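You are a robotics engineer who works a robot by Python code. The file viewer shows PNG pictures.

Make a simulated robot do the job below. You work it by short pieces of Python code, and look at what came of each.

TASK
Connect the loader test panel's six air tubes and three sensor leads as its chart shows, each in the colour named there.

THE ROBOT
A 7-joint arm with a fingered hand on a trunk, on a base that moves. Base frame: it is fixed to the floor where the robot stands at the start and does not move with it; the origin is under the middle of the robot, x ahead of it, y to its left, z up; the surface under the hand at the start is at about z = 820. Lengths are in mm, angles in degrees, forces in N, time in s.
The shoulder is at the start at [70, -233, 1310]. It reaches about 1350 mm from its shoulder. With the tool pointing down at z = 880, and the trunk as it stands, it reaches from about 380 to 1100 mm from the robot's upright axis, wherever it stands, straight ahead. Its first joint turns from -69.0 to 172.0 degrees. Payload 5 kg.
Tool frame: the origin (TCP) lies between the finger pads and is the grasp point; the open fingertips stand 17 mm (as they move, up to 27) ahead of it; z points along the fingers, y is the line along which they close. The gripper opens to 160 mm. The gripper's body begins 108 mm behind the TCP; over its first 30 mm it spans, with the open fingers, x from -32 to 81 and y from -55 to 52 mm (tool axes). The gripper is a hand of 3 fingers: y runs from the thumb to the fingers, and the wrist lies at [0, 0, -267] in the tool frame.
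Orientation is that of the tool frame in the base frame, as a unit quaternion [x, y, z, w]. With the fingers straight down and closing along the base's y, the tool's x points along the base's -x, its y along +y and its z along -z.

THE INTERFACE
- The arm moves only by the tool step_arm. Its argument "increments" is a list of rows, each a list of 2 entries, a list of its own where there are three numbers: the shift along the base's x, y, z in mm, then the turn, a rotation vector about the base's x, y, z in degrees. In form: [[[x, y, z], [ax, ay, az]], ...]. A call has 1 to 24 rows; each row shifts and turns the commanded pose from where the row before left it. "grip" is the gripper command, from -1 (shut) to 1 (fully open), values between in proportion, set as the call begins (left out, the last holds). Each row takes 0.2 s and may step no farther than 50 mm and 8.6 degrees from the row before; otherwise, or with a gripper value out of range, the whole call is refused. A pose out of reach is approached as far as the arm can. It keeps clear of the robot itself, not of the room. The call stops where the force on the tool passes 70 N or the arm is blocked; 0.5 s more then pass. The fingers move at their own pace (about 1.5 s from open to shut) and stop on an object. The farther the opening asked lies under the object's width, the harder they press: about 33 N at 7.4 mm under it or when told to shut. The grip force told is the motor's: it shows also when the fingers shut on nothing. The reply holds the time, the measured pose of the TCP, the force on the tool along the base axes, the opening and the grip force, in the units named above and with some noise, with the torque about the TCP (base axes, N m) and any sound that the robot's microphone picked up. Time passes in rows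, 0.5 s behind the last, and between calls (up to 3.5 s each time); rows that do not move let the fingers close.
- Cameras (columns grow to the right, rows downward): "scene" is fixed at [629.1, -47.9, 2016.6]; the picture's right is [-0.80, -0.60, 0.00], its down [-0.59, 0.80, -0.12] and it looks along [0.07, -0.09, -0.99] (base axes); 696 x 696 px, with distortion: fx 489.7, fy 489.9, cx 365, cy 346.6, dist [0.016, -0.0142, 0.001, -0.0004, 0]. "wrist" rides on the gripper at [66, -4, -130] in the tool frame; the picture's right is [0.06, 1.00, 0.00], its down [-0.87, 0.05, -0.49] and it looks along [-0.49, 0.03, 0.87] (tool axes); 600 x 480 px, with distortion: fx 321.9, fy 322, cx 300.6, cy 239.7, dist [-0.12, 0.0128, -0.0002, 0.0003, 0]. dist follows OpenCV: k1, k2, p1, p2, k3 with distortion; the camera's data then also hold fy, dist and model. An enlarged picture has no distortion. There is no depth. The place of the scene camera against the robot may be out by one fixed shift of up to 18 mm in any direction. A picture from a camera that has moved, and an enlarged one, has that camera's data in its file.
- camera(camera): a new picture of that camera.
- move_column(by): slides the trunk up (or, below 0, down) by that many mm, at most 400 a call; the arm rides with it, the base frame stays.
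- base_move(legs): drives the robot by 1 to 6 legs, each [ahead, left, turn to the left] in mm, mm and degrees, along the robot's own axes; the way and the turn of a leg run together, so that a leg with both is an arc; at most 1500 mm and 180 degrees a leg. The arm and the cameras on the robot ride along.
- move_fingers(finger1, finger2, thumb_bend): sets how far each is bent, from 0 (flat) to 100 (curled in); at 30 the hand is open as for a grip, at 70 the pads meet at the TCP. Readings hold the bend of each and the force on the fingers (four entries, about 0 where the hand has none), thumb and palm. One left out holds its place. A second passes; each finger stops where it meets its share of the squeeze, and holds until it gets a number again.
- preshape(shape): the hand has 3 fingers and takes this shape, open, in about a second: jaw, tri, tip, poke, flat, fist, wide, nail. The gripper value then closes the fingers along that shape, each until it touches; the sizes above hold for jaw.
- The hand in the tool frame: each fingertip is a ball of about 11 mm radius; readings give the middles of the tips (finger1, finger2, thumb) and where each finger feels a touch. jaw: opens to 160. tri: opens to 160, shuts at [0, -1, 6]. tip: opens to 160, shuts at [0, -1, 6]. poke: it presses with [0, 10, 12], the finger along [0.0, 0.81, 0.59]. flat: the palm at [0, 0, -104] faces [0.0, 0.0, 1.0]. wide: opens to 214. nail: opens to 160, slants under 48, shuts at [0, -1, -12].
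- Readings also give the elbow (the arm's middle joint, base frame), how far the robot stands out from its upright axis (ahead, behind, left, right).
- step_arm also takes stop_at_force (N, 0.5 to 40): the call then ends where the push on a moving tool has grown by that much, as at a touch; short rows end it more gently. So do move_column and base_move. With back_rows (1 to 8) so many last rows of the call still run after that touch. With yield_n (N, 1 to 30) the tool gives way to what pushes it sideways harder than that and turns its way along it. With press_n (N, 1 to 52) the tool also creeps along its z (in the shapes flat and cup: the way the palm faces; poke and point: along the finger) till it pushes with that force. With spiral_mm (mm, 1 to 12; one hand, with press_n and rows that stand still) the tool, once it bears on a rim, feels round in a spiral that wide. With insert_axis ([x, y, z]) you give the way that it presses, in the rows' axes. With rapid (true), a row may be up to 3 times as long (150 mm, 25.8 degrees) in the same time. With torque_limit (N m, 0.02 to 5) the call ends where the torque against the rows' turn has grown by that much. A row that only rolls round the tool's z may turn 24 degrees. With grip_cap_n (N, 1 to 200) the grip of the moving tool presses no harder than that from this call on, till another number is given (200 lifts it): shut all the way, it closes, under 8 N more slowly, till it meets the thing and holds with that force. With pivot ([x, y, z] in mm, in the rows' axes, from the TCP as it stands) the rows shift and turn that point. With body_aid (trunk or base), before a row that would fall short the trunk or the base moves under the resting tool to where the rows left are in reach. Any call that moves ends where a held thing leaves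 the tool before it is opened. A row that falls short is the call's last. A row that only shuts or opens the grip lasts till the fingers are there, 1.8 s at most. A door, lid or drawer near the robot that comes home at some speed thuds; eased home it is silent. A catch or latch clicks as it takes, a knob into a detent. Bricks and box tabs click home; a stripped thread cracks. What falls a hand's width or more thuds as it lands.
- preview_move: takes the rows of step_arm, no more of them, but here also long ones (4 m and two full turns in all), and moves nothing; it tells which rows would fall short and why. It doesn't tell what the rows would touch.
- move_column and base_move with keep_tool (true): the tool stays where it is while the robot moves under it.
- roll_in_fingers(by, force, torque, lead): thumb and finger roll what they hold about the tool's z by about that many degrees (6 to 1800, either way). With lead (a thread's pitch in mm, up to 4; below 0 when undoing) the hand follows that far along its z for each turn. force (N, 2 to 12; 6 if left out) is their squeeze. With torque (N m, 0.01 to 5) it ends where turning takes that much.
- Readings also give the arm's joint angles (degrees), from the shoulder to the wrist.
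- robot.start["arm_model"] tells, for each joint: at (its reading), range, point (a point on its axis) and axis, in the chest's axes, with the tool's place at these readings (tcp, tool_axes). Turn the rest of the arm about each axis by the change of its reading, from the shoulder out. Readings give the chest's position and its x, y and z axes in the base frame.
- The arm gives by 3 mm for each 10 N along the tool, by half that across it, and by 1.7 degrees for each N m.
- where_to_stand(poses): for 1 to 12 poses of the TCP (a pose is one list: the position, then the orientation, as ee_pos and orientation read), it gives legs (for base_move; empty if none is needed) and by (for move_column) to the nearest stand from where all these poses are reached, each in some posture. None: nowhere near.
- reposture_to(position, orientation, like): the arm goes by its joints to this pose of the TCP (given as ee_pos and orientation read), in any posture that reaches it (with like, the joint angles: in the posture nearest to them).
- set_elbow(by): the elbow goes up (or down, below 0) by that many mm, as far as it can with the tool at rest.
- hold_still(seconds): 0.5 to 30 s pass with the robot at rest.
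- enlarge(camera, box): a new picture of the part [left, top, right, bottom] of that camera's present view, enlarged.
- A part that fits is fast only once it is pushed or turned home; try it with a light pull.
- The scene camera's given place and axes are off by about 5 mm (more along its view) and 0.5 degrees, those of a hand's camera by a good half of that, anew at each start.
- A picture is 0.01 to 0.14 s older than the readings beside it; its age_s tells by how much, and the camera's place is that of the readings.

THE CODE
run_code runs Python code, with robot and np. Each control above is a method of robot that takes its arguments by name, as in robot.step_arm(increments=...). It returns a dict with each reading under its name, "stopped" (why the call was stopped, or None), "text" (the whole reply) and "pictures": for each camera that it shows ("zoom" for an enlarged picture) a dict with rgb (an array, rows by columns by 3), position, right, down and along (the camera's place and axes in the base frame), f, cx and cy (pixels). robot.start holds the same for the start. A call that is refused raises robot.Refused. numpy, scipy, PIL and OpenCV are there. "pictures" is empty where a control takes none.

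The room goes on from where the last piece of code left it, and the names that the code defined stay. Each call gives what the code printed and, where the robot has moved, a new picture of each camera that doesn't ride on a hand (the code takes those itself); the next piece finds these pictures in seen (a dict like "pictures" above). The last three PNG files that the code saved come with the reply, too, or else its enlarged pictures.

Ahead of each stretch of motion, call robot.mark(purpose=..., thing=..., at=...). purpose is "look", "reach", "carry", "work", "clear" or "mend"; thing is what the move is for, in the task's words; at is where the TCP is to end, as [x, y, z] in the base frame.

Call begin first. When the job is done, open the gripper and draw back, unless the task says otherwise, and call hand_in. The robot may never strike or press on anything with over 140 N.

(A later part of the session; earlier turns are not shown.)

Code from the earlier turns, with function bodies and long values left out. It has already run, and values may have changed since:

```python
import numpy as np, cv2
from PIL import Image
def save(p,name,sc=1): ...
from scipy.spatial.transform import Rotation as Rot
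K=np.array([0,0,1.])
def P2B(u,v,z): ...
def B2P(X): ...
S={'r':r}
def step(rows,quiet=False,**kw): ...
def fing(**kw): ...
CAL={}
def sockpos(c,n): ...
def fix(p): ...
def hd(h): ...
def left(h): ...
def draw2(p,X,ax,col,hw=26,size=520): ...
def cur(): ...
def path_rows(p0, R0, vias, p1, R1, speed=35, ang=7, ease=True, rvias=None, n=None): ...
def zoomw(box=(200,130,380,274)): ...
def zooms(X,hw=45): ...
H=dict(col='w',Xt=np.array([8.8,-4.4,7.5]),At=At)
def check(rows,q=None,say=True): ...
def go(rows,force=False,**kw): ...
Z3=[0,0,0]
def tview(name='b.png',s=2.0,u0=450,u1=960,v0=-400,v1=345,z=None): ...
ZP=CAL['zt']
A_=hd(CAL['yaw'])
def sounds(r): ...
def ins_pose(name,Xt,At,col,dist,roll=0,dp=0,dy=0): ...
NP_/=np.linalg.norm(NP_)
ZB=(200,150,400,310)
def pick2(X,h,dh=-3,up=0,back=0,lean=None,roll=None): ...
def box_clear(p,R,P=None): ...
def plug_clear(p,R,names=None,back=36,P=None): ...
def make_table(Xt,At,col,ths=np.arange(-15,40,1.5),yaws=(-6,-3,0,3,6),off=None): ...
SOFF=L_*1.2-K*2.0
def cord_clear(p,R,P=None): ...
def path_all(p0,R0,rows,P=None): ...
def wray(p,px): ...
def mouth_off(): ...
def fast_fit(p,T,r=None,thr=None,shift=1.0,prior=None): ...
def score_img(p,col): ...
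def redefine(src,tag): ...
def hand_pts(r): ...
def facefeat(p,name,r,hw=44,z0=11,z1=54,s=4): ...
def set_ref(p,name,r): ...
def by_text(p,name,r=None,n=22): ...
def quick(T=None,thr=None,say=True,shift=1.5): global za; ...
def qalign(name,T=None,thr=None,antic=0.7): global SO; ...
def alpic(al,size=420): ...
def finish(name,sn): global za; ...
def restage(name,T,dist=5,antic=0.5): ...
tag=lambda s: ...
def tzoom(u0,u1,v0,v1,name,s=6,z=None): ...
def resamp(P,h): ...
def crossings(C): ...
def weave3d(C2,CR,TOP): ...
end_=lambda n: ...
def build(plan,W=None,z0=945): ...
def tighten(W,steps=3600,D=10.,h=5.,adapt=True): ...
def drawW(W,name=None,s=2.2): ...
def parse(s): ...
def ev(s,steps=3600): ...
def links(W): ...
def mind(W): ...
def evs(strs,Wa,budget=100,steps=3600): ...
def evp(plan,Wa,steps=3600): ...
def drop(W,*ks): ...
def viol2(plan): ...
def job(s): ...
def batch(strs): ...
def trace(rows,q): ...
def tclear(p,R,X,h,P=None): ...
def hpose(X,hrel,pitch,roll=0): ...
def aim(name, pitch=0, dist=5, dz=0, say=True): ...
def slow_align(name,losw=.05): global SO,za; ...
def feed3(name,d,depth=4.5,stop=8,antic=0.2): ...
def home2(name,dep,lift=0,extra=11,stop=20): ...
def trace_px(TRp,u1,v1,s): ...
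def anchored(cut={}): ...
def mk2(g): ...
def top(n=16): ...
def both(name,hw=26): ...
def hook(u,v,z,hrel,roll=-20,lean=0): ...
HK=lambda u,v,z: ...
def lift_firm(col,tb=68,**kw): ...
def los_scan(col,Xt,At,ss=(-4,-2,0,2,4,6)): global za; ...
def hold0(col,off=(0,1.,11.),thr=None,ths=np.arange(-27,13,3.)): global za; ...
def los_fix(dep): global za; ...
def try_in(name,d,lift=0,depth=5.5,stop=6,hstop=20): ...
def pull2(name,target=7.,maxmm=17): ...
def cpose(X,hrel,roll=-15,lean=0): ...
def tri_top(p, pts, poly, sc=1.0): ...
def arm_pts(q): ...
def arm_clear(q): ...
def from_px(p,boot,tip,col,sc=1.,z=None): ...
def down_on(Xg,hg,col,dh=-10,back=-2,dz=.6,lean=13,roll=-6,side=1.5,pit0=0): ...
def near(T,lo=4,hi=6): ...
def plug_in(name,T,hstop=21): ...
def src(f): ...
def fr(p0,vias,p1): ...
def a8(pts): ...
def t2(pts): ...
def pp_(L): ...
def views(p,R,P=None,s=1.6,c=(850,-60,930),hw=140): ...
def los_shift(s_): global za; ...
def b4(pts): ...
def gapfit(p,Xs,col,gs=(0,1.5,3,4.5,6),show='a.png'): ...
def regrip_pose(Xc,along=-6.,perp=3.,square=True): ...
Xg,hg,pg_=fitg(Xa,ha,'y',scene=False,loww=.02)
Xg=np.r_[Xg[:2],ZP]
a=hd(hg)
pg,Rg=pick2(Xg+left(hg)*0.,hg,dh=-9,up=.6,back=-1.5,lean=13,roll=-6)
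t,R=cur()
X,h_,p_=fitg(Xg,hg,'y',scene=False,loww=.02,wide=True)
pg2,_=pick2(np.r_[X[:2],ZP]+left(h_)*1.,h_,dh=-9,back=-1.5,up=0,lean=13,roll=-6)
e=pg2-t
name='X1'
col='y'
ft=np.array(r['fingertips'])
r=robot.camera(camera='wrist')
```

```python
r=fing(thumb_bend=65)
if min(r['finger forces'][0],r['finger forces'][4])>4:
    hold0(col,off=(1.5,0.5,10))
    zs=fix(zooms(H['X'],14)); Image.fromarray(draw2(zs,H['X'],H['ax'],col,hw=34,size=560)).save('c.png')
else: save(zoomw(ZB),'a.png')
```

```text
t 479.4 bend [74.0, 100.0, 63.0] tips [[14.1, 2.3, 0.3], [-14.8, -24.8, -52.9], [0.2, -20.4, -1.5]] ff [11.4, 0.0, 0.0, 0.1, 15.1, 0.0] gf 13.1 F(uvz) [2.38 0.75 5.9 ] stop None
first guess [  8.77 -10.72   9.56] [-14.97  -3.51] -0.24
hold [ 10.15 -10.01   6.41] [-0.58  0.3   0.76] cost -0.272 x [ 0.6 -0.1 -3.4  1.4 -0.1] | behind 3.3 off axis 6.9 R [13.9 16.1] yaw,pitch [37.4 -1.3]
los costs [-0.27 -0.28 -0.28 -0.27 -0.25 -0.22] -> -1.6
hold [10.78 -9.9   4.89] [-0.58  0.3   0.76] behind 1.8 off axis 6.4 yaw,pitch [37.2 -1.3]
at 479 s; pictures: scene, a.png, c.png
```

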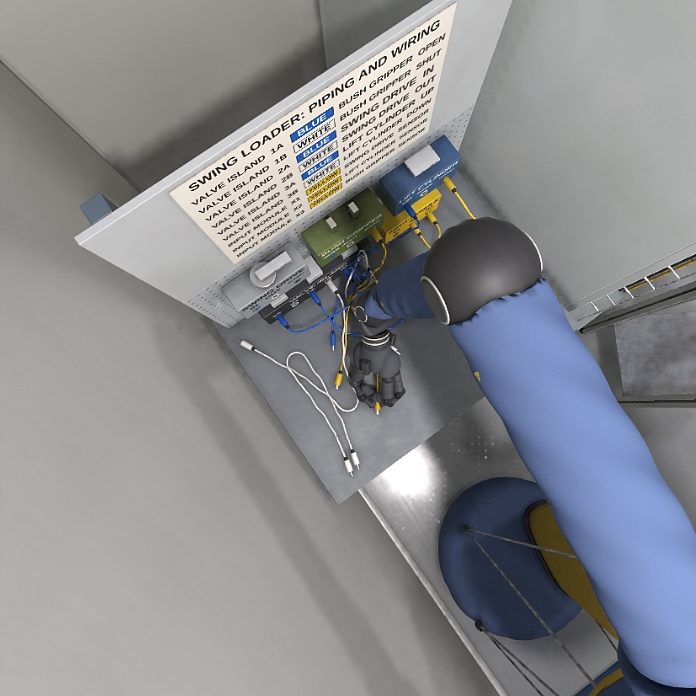

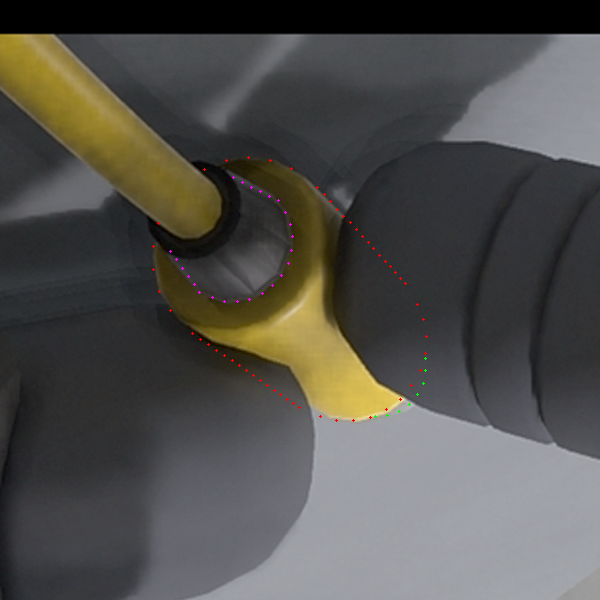

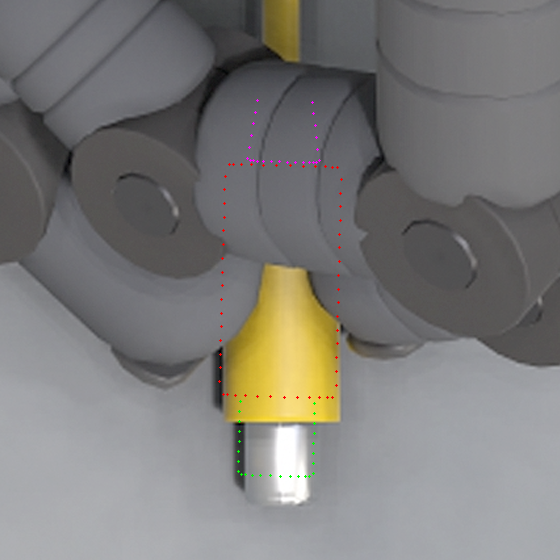

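```python
print(B2P(cur()[0]))
r=step([[(K*5).tolist(),Z3],[(K*7).tolist(),Z3]]); print(r['finger forces'],r['fingertips'])
hold0(col,off=(1.5,0.5,10))
zs=fix(zooms(H['X'],14)); Image.fromarray(draw2(zs,H['X'],H['ax'],col,hw=34,size=560)).save('c.png')
```

```text
[603.33 123.45 841.19]
t 480.6 P [600.75 121.89 851.3 ] F(uvz) [0.41 0.02 0.4 ] M [0.02, 0.02, -0.01] open 3.4 gf 0.0 J [-14.9, 97.9, -73.5, 89.4, 27.1, 50.3, -15.4] stop: stopped in row 2: the held thing left the tool; the commanded pose is now the measured one
[0.1, 0.1, 0.0, 0.1, 0.0, 0.1] [[15.2, -6.5, -4.4], [-14.8, -24.8, -52.9], [-0.7, -16.2, 0.3]]
first guess [ 11.59 -15.41   9.75] [9.02 3.89] -0.12
hold [ 14.16 -13.92   5.94] [-0.7   0.53  0.48] cost -0.111 x [ 1.2 -1.  -4.6  4.5 -4.3] | behind -2.3 off axis 10.6 R [12.6 14.7] yaw,pitch [28.6 19.5]
los costs [-0.17 -0.14 -0.12 -0.12 -0.11 -0.1 ] -> -4.0
hold [ 17.6  -12.9    3.33] [-0.57  0.57  0.59] behind -3.6 off axis 11.2 yaw,pitch [23.5 11.9]
at 481 s; pictures: scene, a.png, c.png
```

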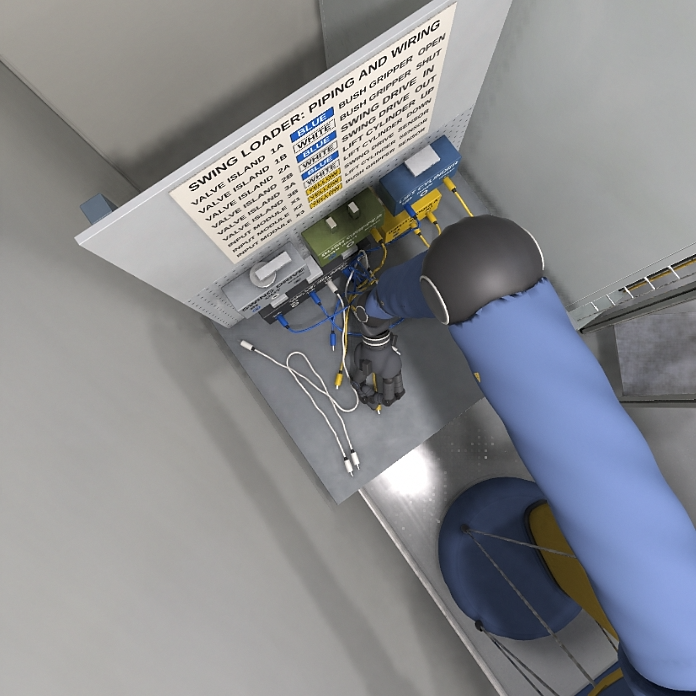

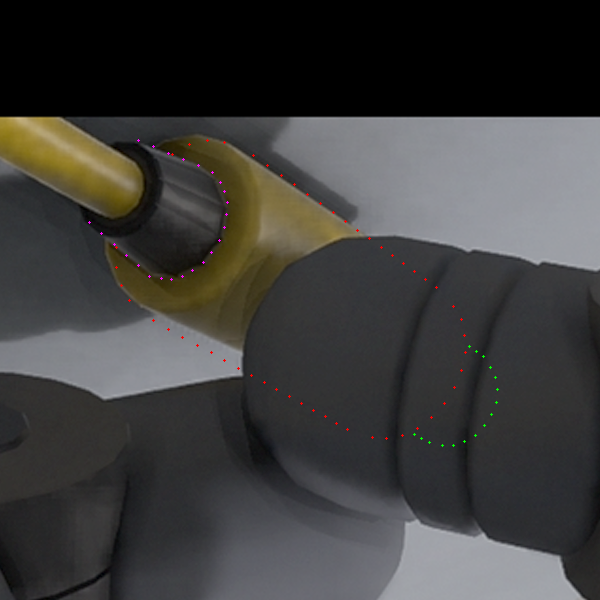

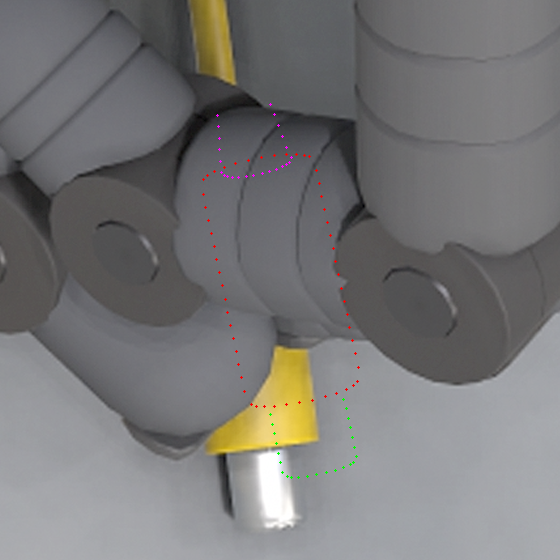

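```python
robot.mark(purpose='mend',thing='yellow sensor lead plug for X1',at=pg.tolist())
r=fing(finger1=65,thumb_bend=61)
X,h_,p_=fitg(Xg,hg+5,'y',scene=True,loww=.02,wide=True); tzoom(560,860,0,320,'c.png',s=3)
```

```text
t 481.5 bend [65.0, 100.0, 62.0] tips [[15.2, 20.0, 5.5], [-14.8, -24.8, -52.9], [0.2, -19.8, -3.1]] ff [0.0, 0.0, 0.1, 0.0, 0.0, 0.0] gf 0.0 F(uvz) [-0.09  0.29 -0.2 ] stop None
plug [606.5 122.1 825.6] heading rel 151.4 pitch -0.2 cost -0.76
at 482 s; pictures: scene, a.png, c.png
```

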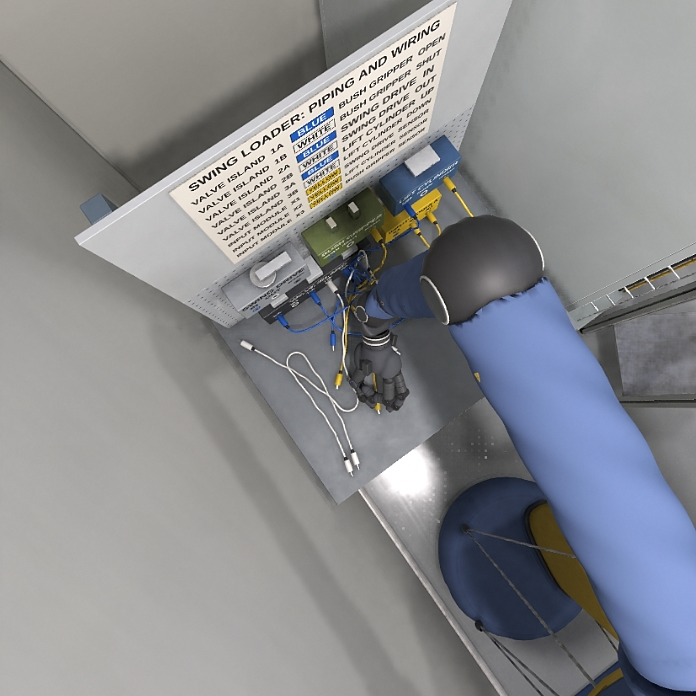

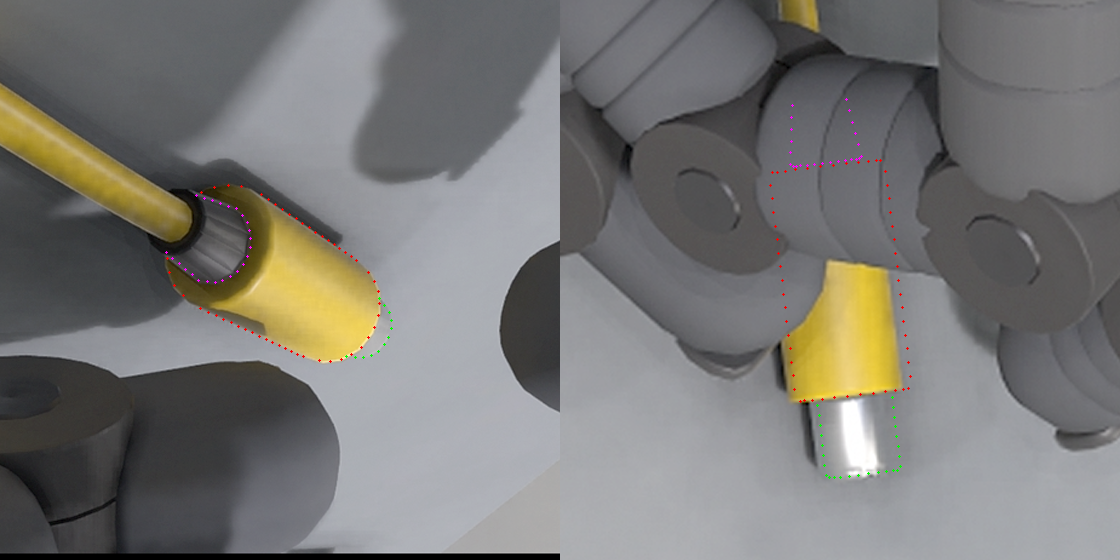

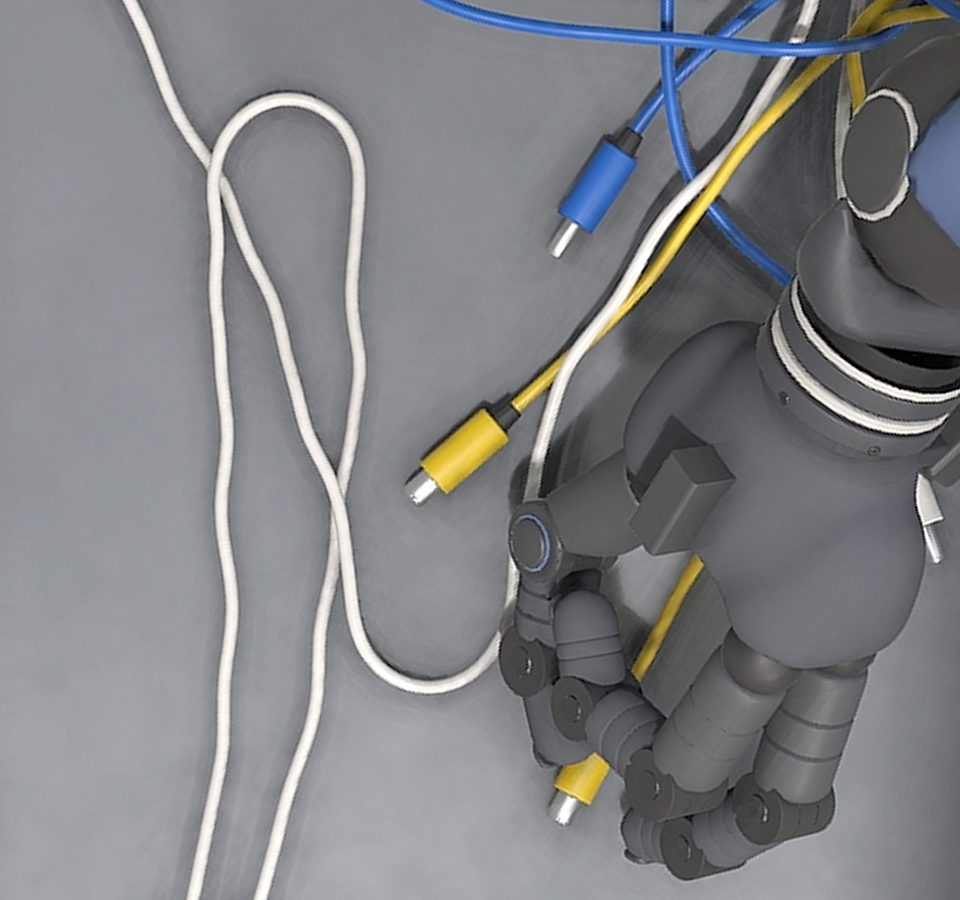

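```python
Xg=np.r_[X[:2],ZP]; hg=h_-1.5; a=hd(hg); l=left(hg)
pg,Rg=pick2(Xg,hg,dh=-9,up=.6,back=-1.5,lean=13,roll=-6)
p0,R0=cur(); rv=np.degrees((Rg*R0.inv()).as_rotvec()); print(rv.round(1))
pts=[pg+a*30+K*14+l*2,pg+a*58+K*9+l*2,pg+a*58+K*1.5,pg+a*40+K*.6,pg+a*20+K*.6-l*.5,pg+a*4+K*.6-l*.5,pg-a*3+K*.6+l*.5,pg+K*.2+l*2.2]
rows=[]; q=p0
for i,b in enumerate(pts): rows.append([(b-q).tolist(),(rv/2).tolist() if i<2 else Z3]); q=b
r=go(rows); t,R=cur(); print(r['finger forces'],r['fingertips'])
X,h_,p_=fitg(Xg,hg,'y',scene=False,loww=.02,wide=True); pg2,_=pick2(np.r_[X[:2],ZP]+left(h_)*2.,h_,dh=-9,back=-1.5,up=.6,lean=13,roll=-6); e=pg2-t
print('plug in tool',R.inv().apply(X-t),'to go',np.round([e@hd(h_),e@left(h_),e[2]],1)); tzoom(560,860,0,320,'c.png',s=3)
```

```text
[ 0.3 -0.3  8. ]
sim: rows 8 margin 49 clear 68 ok True end [-17.  96. -66.  86.  15.  55. -27.] elbow [ 653.  -29. 1516.]
t 483.6 P [608.86 122.77 840.4 ] F(uvz) [-0.59  0.55  0.  ] M [0.0, 0.02, -0.01] open 29.0 gf 0.0 J [-16.7, 96.6, -66.6, 86.2, 14.4, 55.3, -26.9] stop: None
[0.1, 0.1, 0.0, 0.1, 0.0, 0.0] [[15.2, 20.0, 5.5], [-14.8, -24.8, -52.9], [0.2, -19.8, -3.1]]
plug [606.2 121.6 826.1] heading rel 150.8 pitch -0.4 cost -0.54
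plug in tool [ 9.09 -3.03  9.97] to go [-0.1 -0.  -1.2]
at 484 s; pictures: scene, a.png, c.png
```

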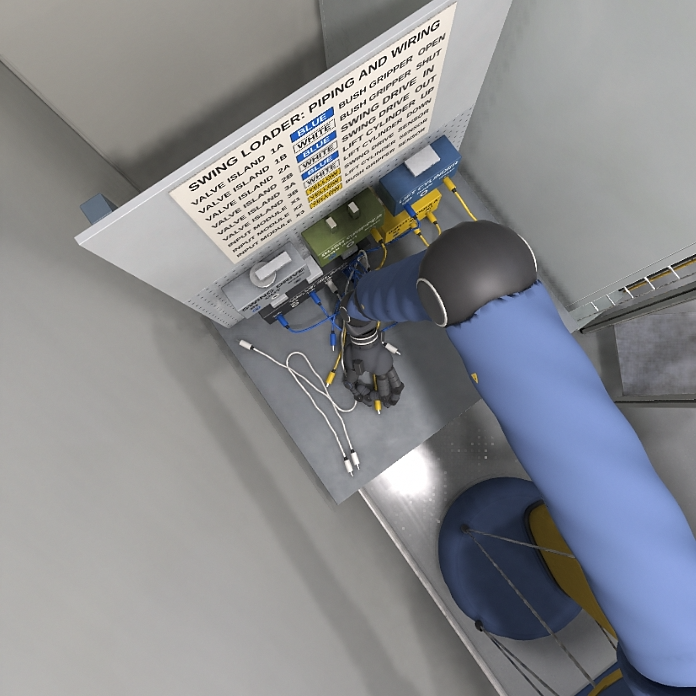

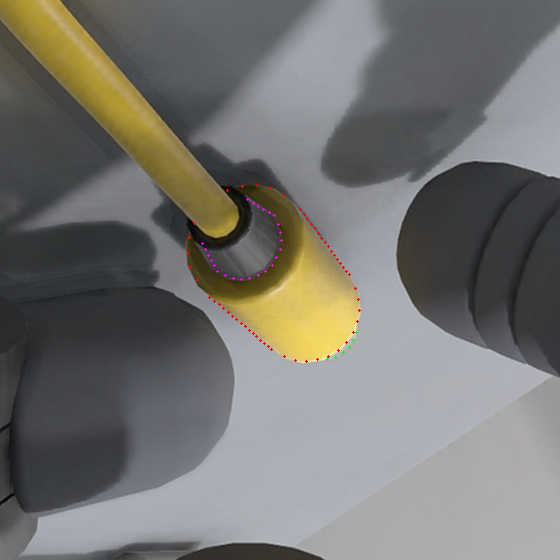

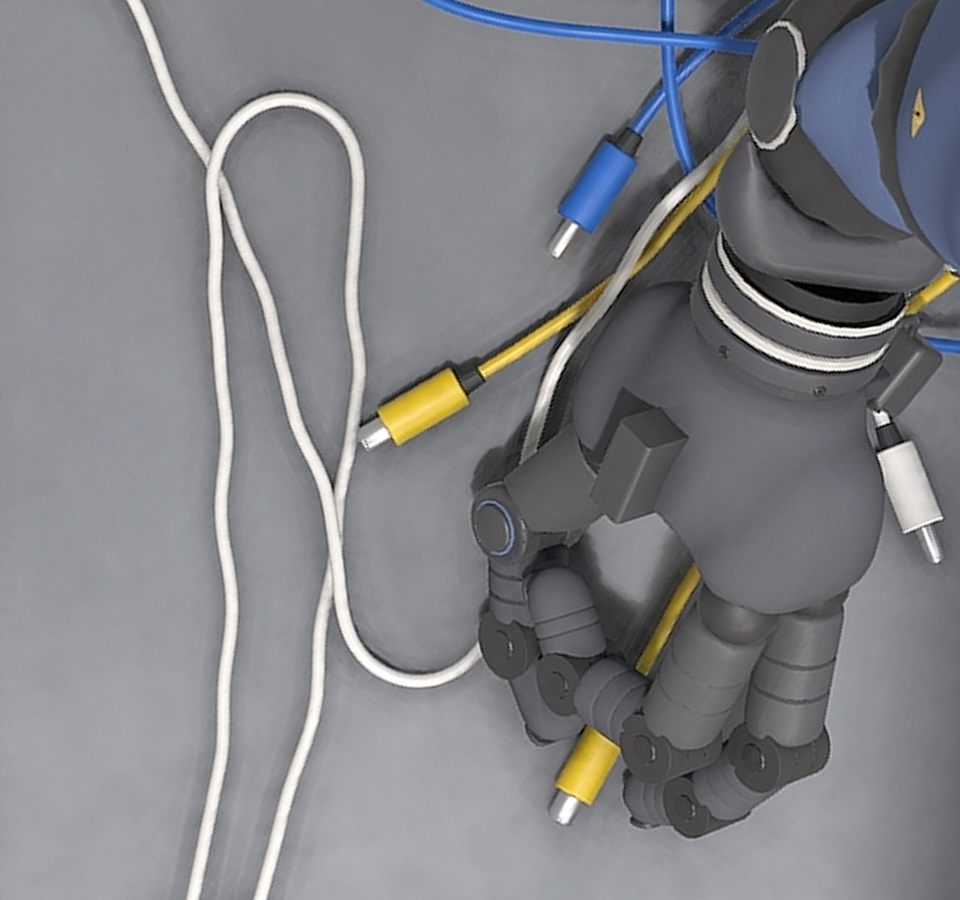

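```python
r=step([[(-K*1.2).tolist(),Z3]]); t,R=cur(); print(r['finger forces'],[None if x is None else B2P(t+R.apply(x)).round() for x in r.get('touch',[])])
r=fing(finger1=78); t,R=cur()
ft=np.array(r['fingertips']); print('tip distance',np.linalg.norm(ft[0]-ft[2]).round(1),[None if x is None else B2P(t+R.apply(x)).round(1) for x in r.get('touch',[])],B2P(t)); save(zoomw(ZB),'a.png')
```

```text
t 484.3 P [608.66 124.07 841.2 ] F(uvz) [ 0.71  0.75 -1.  ] M [-0.02, 0.02, 0.0] open 28.2 gf 0.2 J [-16.8, 96.6, -66.6, 86.3, 14.5, 55.1, -27.0] stop: None
[0.1, 0.0, 0.0, 0.1, 0.1, 0.0] []
t 485.5 bend [75.0, 100.0, 60.0] tips [[15.5, 1.2, -2.8], [-14.8, -24.8, -52.9], [0.3, -23.0, -4.3]] ff [15.8, 0.0, 0.1, 0.1, 14.2, 0.1] gf 15.1 F(uvz) [-0.13  0.07  4.  ] stop None
tip distance 28.6 [array([608.9, 119.4, 825.5]), None, array([617.6, 129.8, 824.7])] [607.29 122.98 840.4 ]
at 486 s; pictures: scene, a.png
```

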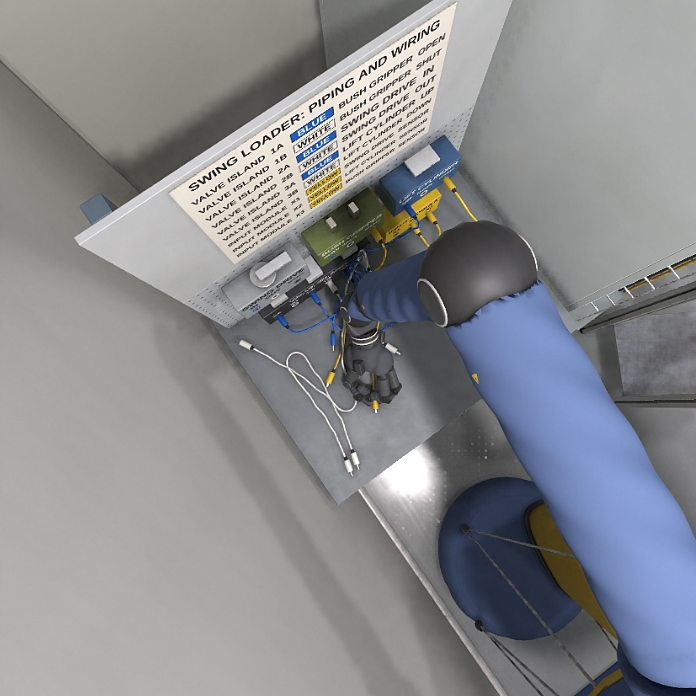

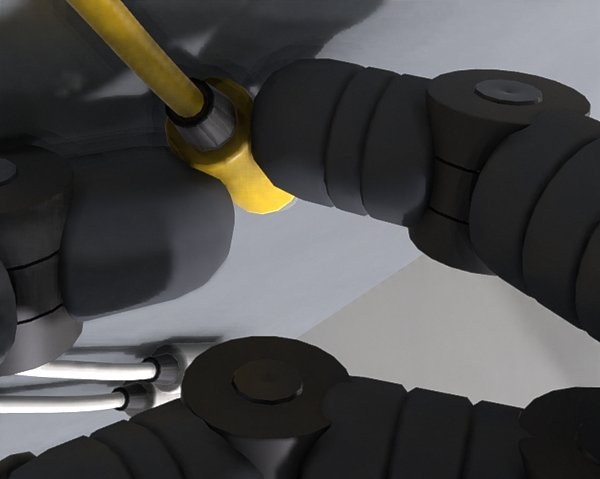

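```python
robot.mark(purpose='carry',thing='yellow sensor lead plug for X1',at=(sockpos(CAL,name)-A_*25).tolist())
r=step([[(K*4).tolist(),Z3],[(K*7).tolist(),Z3]]); print('lifted ff',r['finger forces'],r['fingertips'],r.get('touch'))
if min(r['finger forces'][0],r['finger forces'][4])>4:
    hold0(col,off=(1.5,1,11))
    zs=fix(zooms(H['X'],14)); Image.fromarray(draw2(zs,H['X'],H['ax'],col,hw=34,size=560)).save('c.png')
```

```text
t 486.8 P [609.55 122.57 850.3 ] F(uvz) [ 0.72 -0.3  -0.3 ] M [0.0, -0.02, 0.01] open 13.3 gf 14.3 J [-16.6, 97.6, -67.2, 87.1, 15.5, 55.2, -26.2] stop: None
lifted ff [13.6, 0.0, 0.0, 0.1, 14.8, 0.1] [[15.5, 1.2, -2.8], [-14.8, -24.8, -52.9], [0.3, -23.0, -4.3]] [[9.9, -4.2, 6.5], None, [6.6, -18.0, 5.8]]
first guess [  7.88 -10.48   6.61] [-15.  -4.] -0.31
hold [  8.46 -10.15   5.28] [-0.61  0.28  0.74] cost -0.313 x [ 0.3 -0.  -1.5  0.3  1.4] | behind 6.4 off axis 6.2 R [13.9 17. ] yaw,pitch [31.   0.3]
los costs [-0.31 -0.31 -0.32 -0.31 -0.29 -0.27] -> -0.8
hold [  8.78 -10.1    4.59] [-0.61  0.29  0.74] behind 5.7 off axis 5.9 yaw,pitch [30.8  0.1]
at 487 s; pictures: scene, a.png, c.png
```

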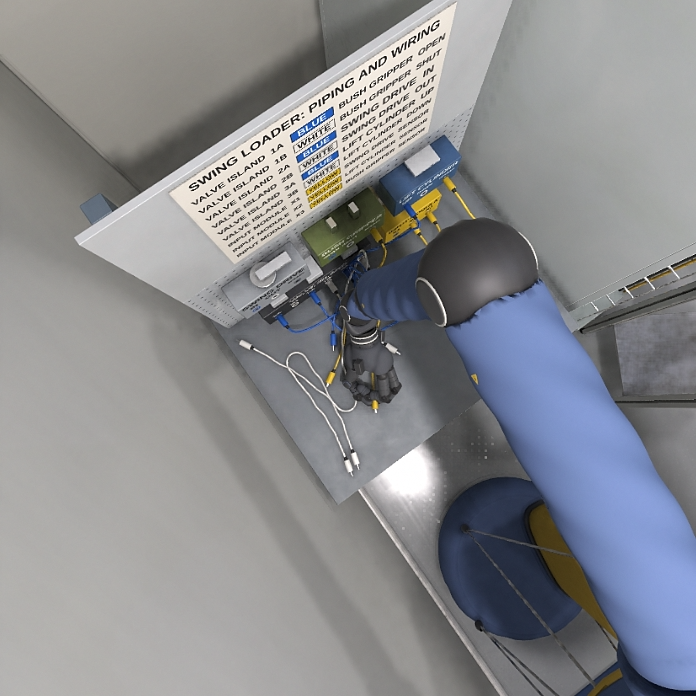

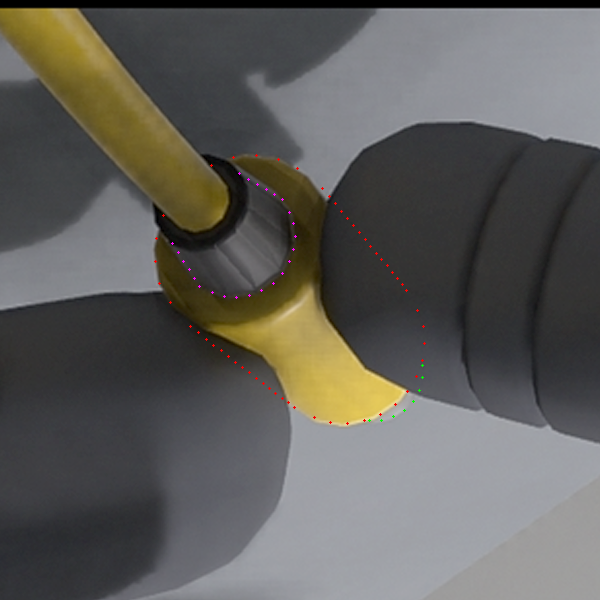

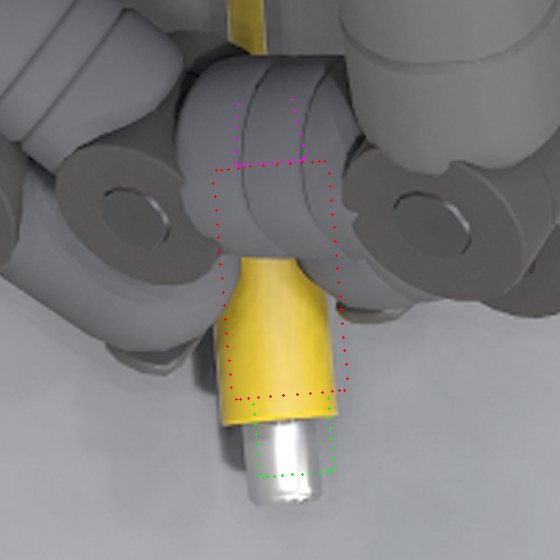

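```python
los_shift(2.8)
TB=make_table(H['Xt'],H['At'],col,ths=np.arange(-15,40,1.5)); P=hand_pts(S['r'])
At=Rot.from_rotvec(-NP_*np.radians(4)).apply(H['At'])
for roll in (-6,-10,-14,-18):
    pb,Rb=ins_pose(name,H['Xt'],At,col,-10,roll,0,0); print(roll,box_clear(pb,Rb,P),plug_clear(pb,Rb,P=P),cord_clear(pb,Rb,P))
roll=-13
pb,Rb=ins_pose(name,H['Xt'],At,col,8,roll,0,0); pb+=SOFF+K*1
p0,R0=cur()
W=[((612,112,876),146,0,-6),((632,55,925),112,-6,-10),((672,-25,948),72,-12,-12),((725,-105,945),32,-8,-12),((795,-146,915),5,-2,-12)]
Wp=[hpose(P2B(*x),h,p,rl) for x,h,p,rl in W]
vias=[w[0] for w in Wp]+[pb-A_*20+K*7]; f_=fr(p0,vias,pb)
rows=path_rows(p0,R0,vias,pb,Rb,speed=36,ang=8.2,rvias=[(f_[i],Wp[i][1]) for i in range(5)]+[(f_[5],Rb)])
ok,q=check(rows); trace(rows,None); path_all(p0,R0,rows,P); Image.fromarray(views(pb+A_*18,Rb,P,c=(850,-130,930))).save('a.png')
```

```text
hold [  7.62 -10.23   7.13] [-0.61  0.29  0.74] cost -0.305 x [-0.   0.1 -0.  -0.1  0.5] | behind 8.2 off axis 6.9 R [14.6 17. ] yaw,pitch [30.9  0.7]
-6 (7.7, 'thtip') {'X2': (-0.0, 'thd')} {'UP': (6, 'f2p'), 'GS': (20, 'thm'), 'X2': (4, 'thd')}
-10 (7.7, 'thtip') {'X2': (1.9, 'thd')} {'UP': (6, 'f2p'), 'GS': (24, 'thm'), 'X2': (6, 'thd')}
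-14 (7.7, 'thtip') {'X2': (4.6, 'thd')} {'UP': (4, 'f2p'), 'X2': (9, 'thd')}
-18 (7.7, 'thtip') {'X2': (7.6, 'thd')} {'UP': (4, 'f2p'), 'X2': (10, 'thd')}
sim: rows 23 margin 20 clear 74 ok True end [   7.  104. -108.  100.   22.  -38.   98.] elbow [ 638.  -74. 1590.]
     [-16. 100. -70.  89.  20.  54. -23.] 47 77 [ 652.  -23. 1548.]
     [-10. 106. -89.  98.  43.  39.  -4.] 41 120 [ 643.  -31. 1606.]
     [  -7.  108. -102.  105.   55.   21.    8.] 29 160 [ 636.  -41. 1630.]
     [  -5.  109. -109.  111.   59.    5.   21.] 25 123 [ 631.  -47. 1645.]
     [  -3.  108. -115.  113.   63.  -10.   35.] 21 96 [ 632.  -58. 1634.]
     [  -1.  107. -118.  115.   62.  -25.   52.] 22 92 [ 632.  -65. 1626.]
     [   3.  106. -115.  112.   48.  -42.   76.] 32 122 [ 634.  -71. 1612.]
     [   7.  104. -108.  101.   23.  -39.   97.] 39 148 [ 637.  -75. 1595.]
     [   7.  104. -108.  100.   22.  -38.   98.] 39 135 [ 638.  -74. 1590.]
0 [607. 118. 870.] box (99, None) wall 207 tab 29 {} {}
1 [609. 107. 895.] box (99, None) wall 224 tab 54 {} {}
2 [612.  97. 908.] box (99, None) wall 240 tab 69 {} {}
3 [616.  84. 920.] box (99, None) wall 259 tab 82 {} {}
4 [621.  70. 930.] box (99, None) wall 279 tab 92 {} {}
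5 [626.  56. 938.] box (99, None) wall 293 tab 100 {} {}
6 [632.  42. 945.] box (99, None) wall 276 tab 106 {} {}
7 [640.  27. 951.] box (99, None) wall 261 tab 112 {} {}
8 [649.  12. 956.] box (99, None) wall 249 tab 118 {} {}
9 [658.  -3. 959.] box (99, None) wall 240 tab 121 {} {}
10 [668. -18. 960.] box (99, None) wall 230 tab 122 {} {}
11 [678. -34. 960.] box (99, None) wall 215 tab 122 {} {}
12 [689. -51. 960.] box (99, None) wall 202 tab 122 {} {}
13 [700. -67. 960.] box (99, None) wall 192 tab 121 {} {}
14 [712. -82. 959.] box (99, None) wall 186 tab 120 {} {}
15 [724. -96. 958.] box (99, None) wall 184 tab 119 {} {}
16 [ 741. -112.  954.] box (99, None) wall 176 tab 115 {} {}
17 [ 762. -126.  946.] box (99, None) wall 171 tab 106 {} {}
18 [ 784. -136.  935.] box (99, None) wall 172 tab 95 {} {}
19 [ 809. -142.  922.] box (98.7, 'thtip') wall 172 tab 82 {} {}
20 [ 839. -142.  904.] box (69.6, 'thtip') wall 174 tab 65 {} {}
21 [ 870. -141.  890.] box (38.9, 'thtip') wall 176 tab 50 {'X2': (21.9, 'thd')} {'UP': (15, 'f2m'), 'GS': (18, 'thd'), 'X2': (17, 'thd')}
22 [ 883. -141.  885.] box (25.7, 'thtip') wall 176 tab 46 {'X2': (10.5, 'thd')} {'UP': (16, 'f2m'), 'GS': (22, 'thd'), 'X2': (11, 'thd')}
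at 487 s; pictures: a.png
```

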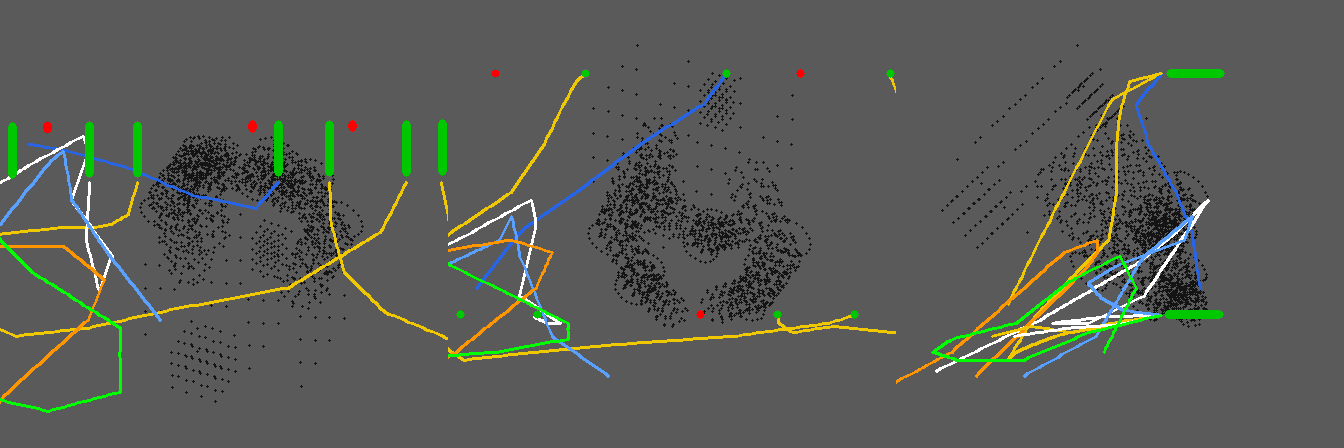

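```python
roll=-16
pb,Rb=ins_pose(name,H['Xt'],At,col,8,roll,0,0); pb+=SOFF+K*1
vias=[w[0] for w in Wp]+[pb-A_*20+K*7]; f_=fr(p0,vias,pb)
rows=path_rows(p0,R0,vias,pb,Rb,speed=36,ang=8.2,rvias=[(f_[i],Wp[i][1]) for i in range(5)]+[(f_[5],Rb)])
robot.mark(purpose='carry',thing='yellow sensor lead plug to X1',at=pb.tolist())
r=go(rows); print(r['finger forces'],r['fingertips'],sounds(r))
d=qalign(name,TB); zs=both(name); tview('b.png')
```

```text
sim: rows 23 margin 20 clear 74 ok True end [   8.  104. -106.  100.   17.  -39.   98.] elbow [ 637.  -74. 1593.]
t 491.9 P [ 884.4  -142.24  887.5 ] F(uvz) [ 0.09 -0.29 -0.4 ] M [0.0, 0.01, -0.01] open 13.1 gf 14.0 J [6.5, 104.1, -106.0, 100.1, 18.1, -39.1, 97.9] stop: None
[13.2, 0.1, 0.0, 0.0, 14.1, 0.0] [[15.5, 1.2, -2.8], [-14.8, -24.8, -52.9], [0.3, -23.0, -4.3]] []
quick: Xt [  7.67 -10.26   6.94] th [ 4.5 -0. ] cost -0.45 yaw,pitch [0.  0.5]
socket by text 0.71 off [-0.   -0.41 -0.75] socket-tip [ 6.92  0.36 -0.77]
at 492 s; pictures: scene, a.png, b.png
```

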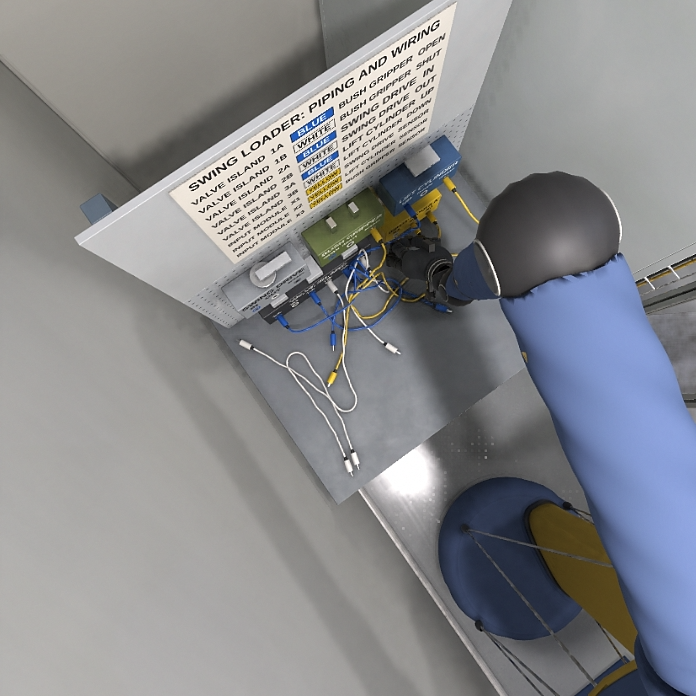

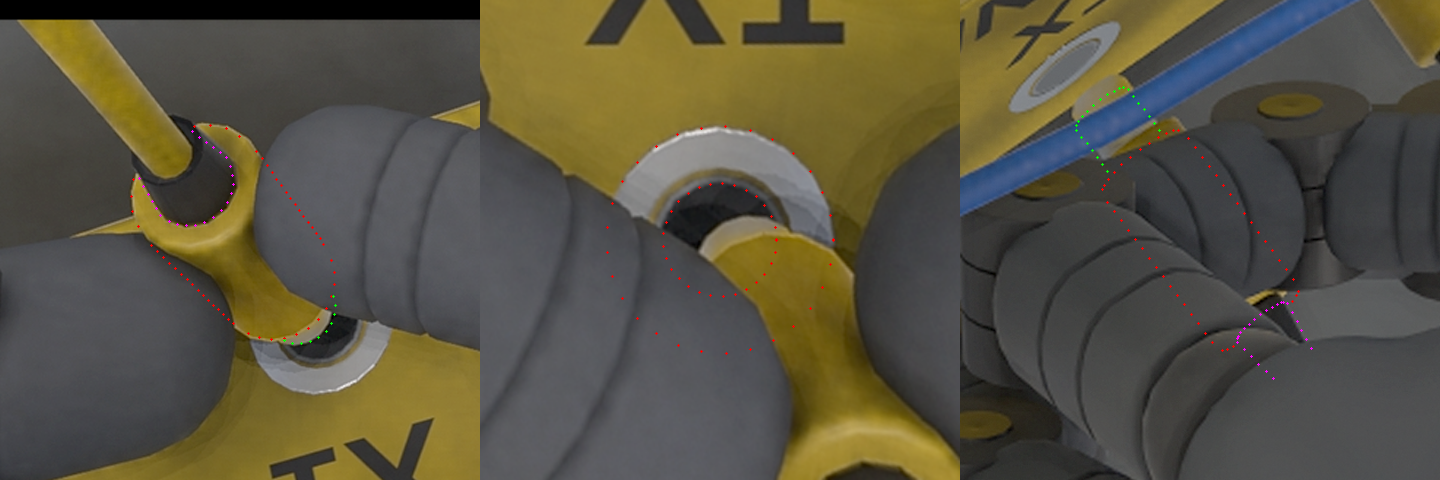

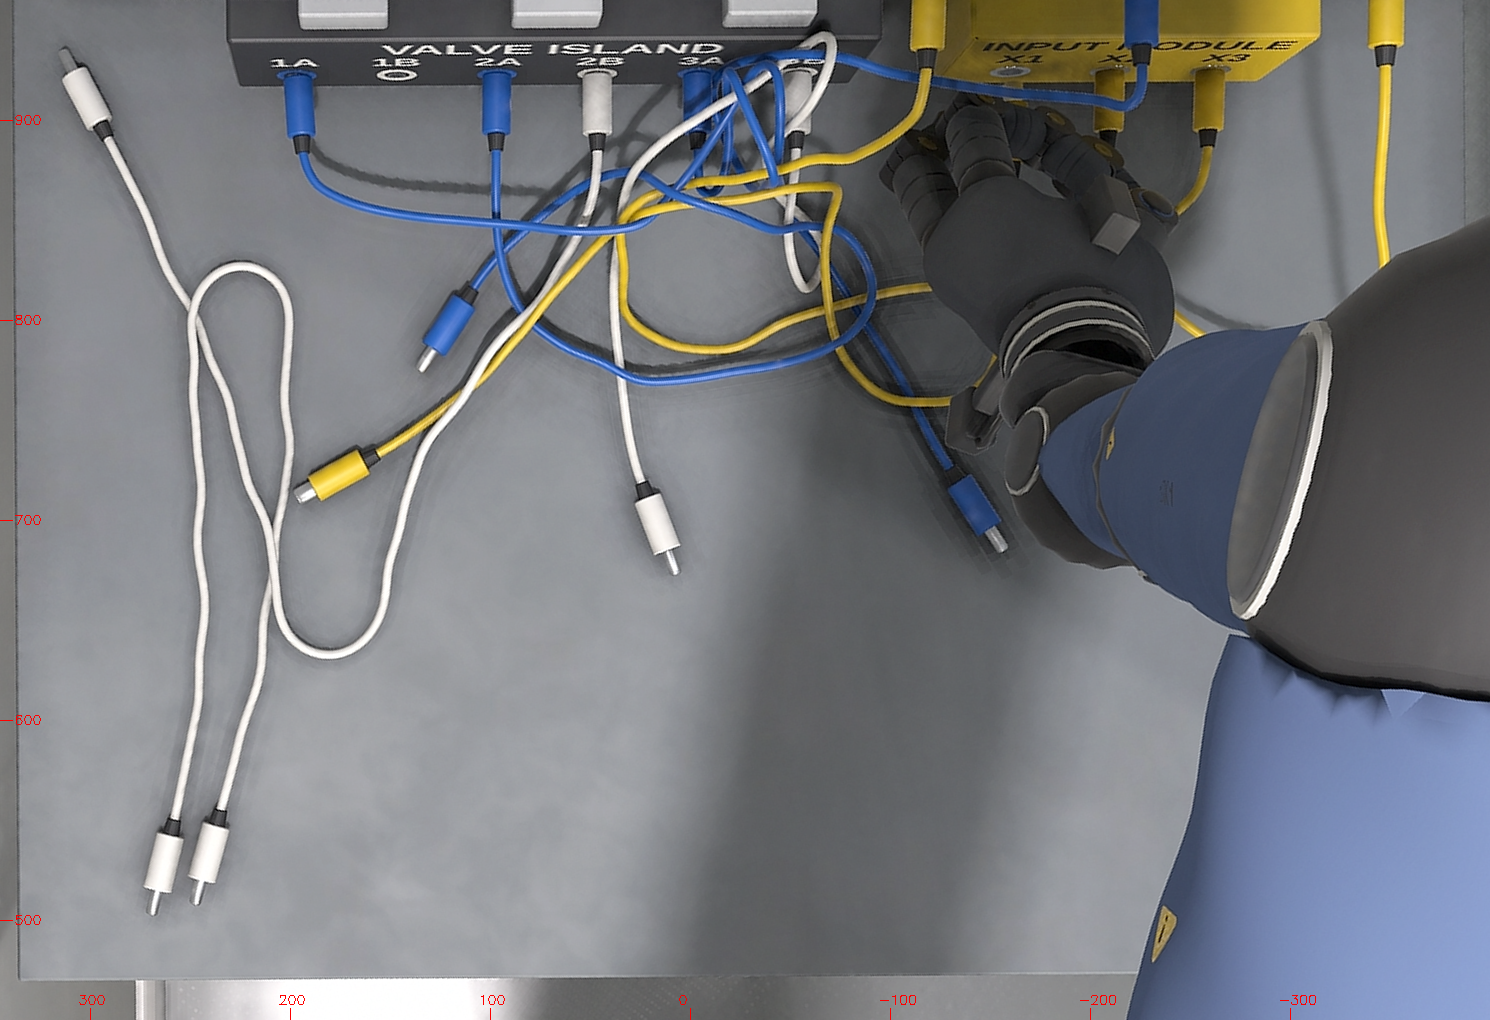

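```python
robot.mark(purpose='work',thing='yellow sensor lead plug into X1',at=(cur()[0]+A_*17).tolist())
los_shift(0.8); TB=make_table(H['Xt'],H['At'],col,ths=np.arange(-9,25,1.5)); quick(TB,(-4,4))
sn=plug_in(name,TB)
print(sn)
if sn: finish(name,sn)
else: d=qalign(name,TB); zs=both(name)
```

```text
hold [  7.47 -10.33   7.74] [-0.68  0.3   0.67] cost -0.43 x [-0.  -0.1 -0.  -0.9  0.5] | behind 8.1 off axis 7.9 R [15.  17.5] yaw,pitch [-0.9  1. ]
quick: Xt [  7.47 -10.33   7.74] th [-0.  0.] cost -0.47 yaw,pitch [-0.9  1. ]
quick: Xt [  7.47 -10.33   7.74] th [-0.  0.] cost -0.47 yaw,pitch [-0.9  1. ]
socket by text 0.71 off [-0.   -0.41 -0.75] socket-tip [ 6.27  0.89 -0.5 ]
t 493.6 P [ 891.74 -140.24  885.4 ] F(uvz) [-2.89  1.19  0.2 ] M [0.0, 0.04, -0.02] open 13.0 gf 14.4 J [6.6, 103.9, -105.7, 98.9, 17.3, -38.0, 98.4] stop: None
   fed [ 8.1  3.  -1.2] pin depth by hand 1.8 F 2.9 ff [14.1, 0.0, 0.0, 0.0, 14.9, 0.0] []
quick: Xt [ 6.97 -9.99  7.2 ] th [ 4.26 -0.  ] cost -0.42 yaw,pitch [-0.8  5.2]
socket by text 0.69 off [-0.    0.92 -0.77] socket-tip [-1.78 -0.92 -1.86]
None
quick: Xt [ 6.96 -9.99  7.18] th [ 4.4 -0. ] cost -0.43 yaw,pitch [-0.8  5.3]
socket by text 0.69 off [-0.    0.92 -0.77] socket-tip [-1.77 -0.92 -1.93]
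at 494 s; pictures: scene, a.png
```

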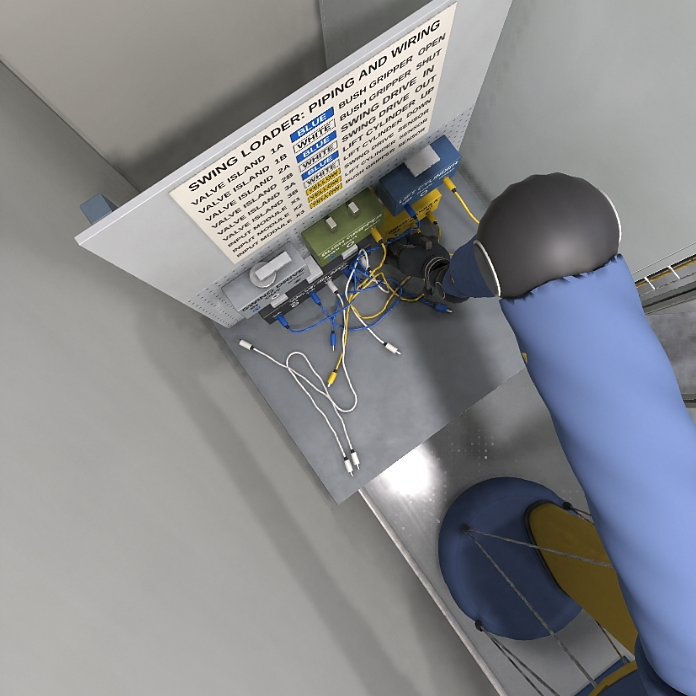

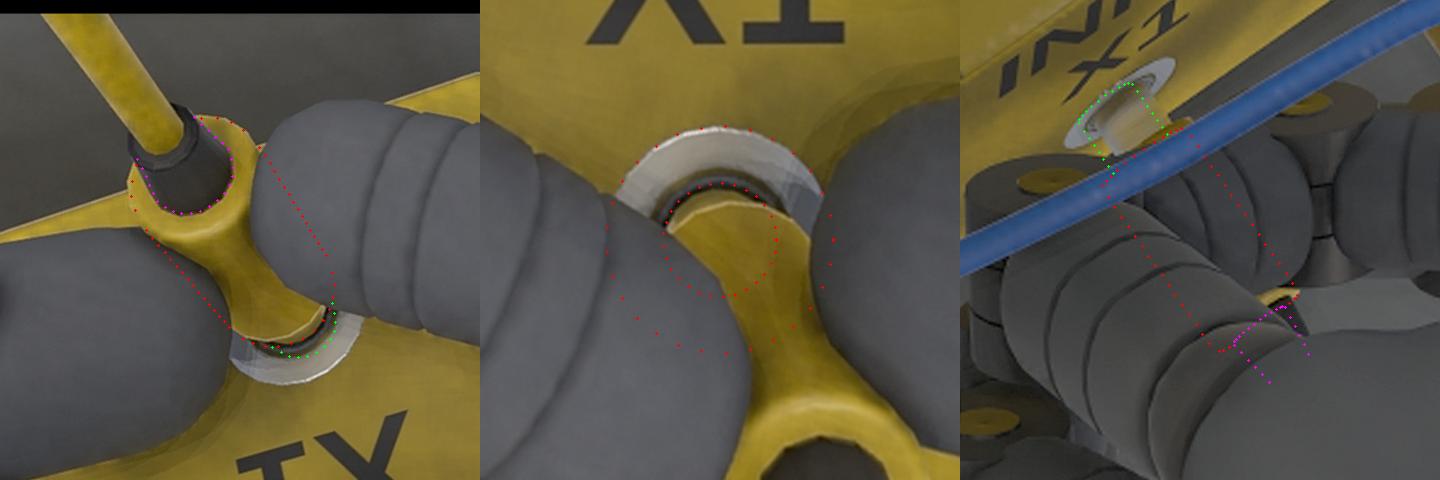

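```python
sn=home2(name,0.5,lift=2.0,extra=11,stop=21)
print(sn)
if sn: finish(name,sn)
else:
    za=zoomw(ZB); Xs,c=by_text(za,name); g,X,ax=gapfit(za,Xs,col,gs=(0,1.5,3,4.5,6,8))
```

```text
t 496.2 P [ 903.61 -139.64  888.2 ] F(uvz) [-5.41 -3.8   2.5 ] M [-0.05, 0.09, -0.15] open 12.4 gf 19.7 J [7.0, 104.5, -104.9, 97.7, 14.8, -35.4, 100.1] stop: stopped in row 9: the held thing left the tool; the commanded pose is now the measured one
   pushed [12.5 -1.3  1.9] [] ff [14.9, 0.0, 0.0, 0.1, 24.3, 0.0] [14.6, 0.2, -1.2] [0.0, -22.3, -1.8]
t 496.9 P [ 902.79 -141.37  887.8 ] F(uvz) [ 0.57 -5.8   2.2 ] M [-0.15, 0.07, -0.02] open 12.0 gf 14.7 J [6.9, 104.5, -105.0, 98.0, 15.1, -36.1, 99.7] stop: None
False
0 [-0.4  1.1  0.3 -0.4] -0.106
1.5 [-0.9  0.6  0.4  0.2] -0.107
3 [ 2.  -0.1 -0.1 -0.1] -0.066
4.5 [-1.9  2.8  0.8  0.2] -0.207
6 [ 0.4 -3.1  0.3 -0. ] -0.098
8 [-3.4 -1.2  0.7 -0.3] -0.153
at 497 s; pictures: scene, a.png
```

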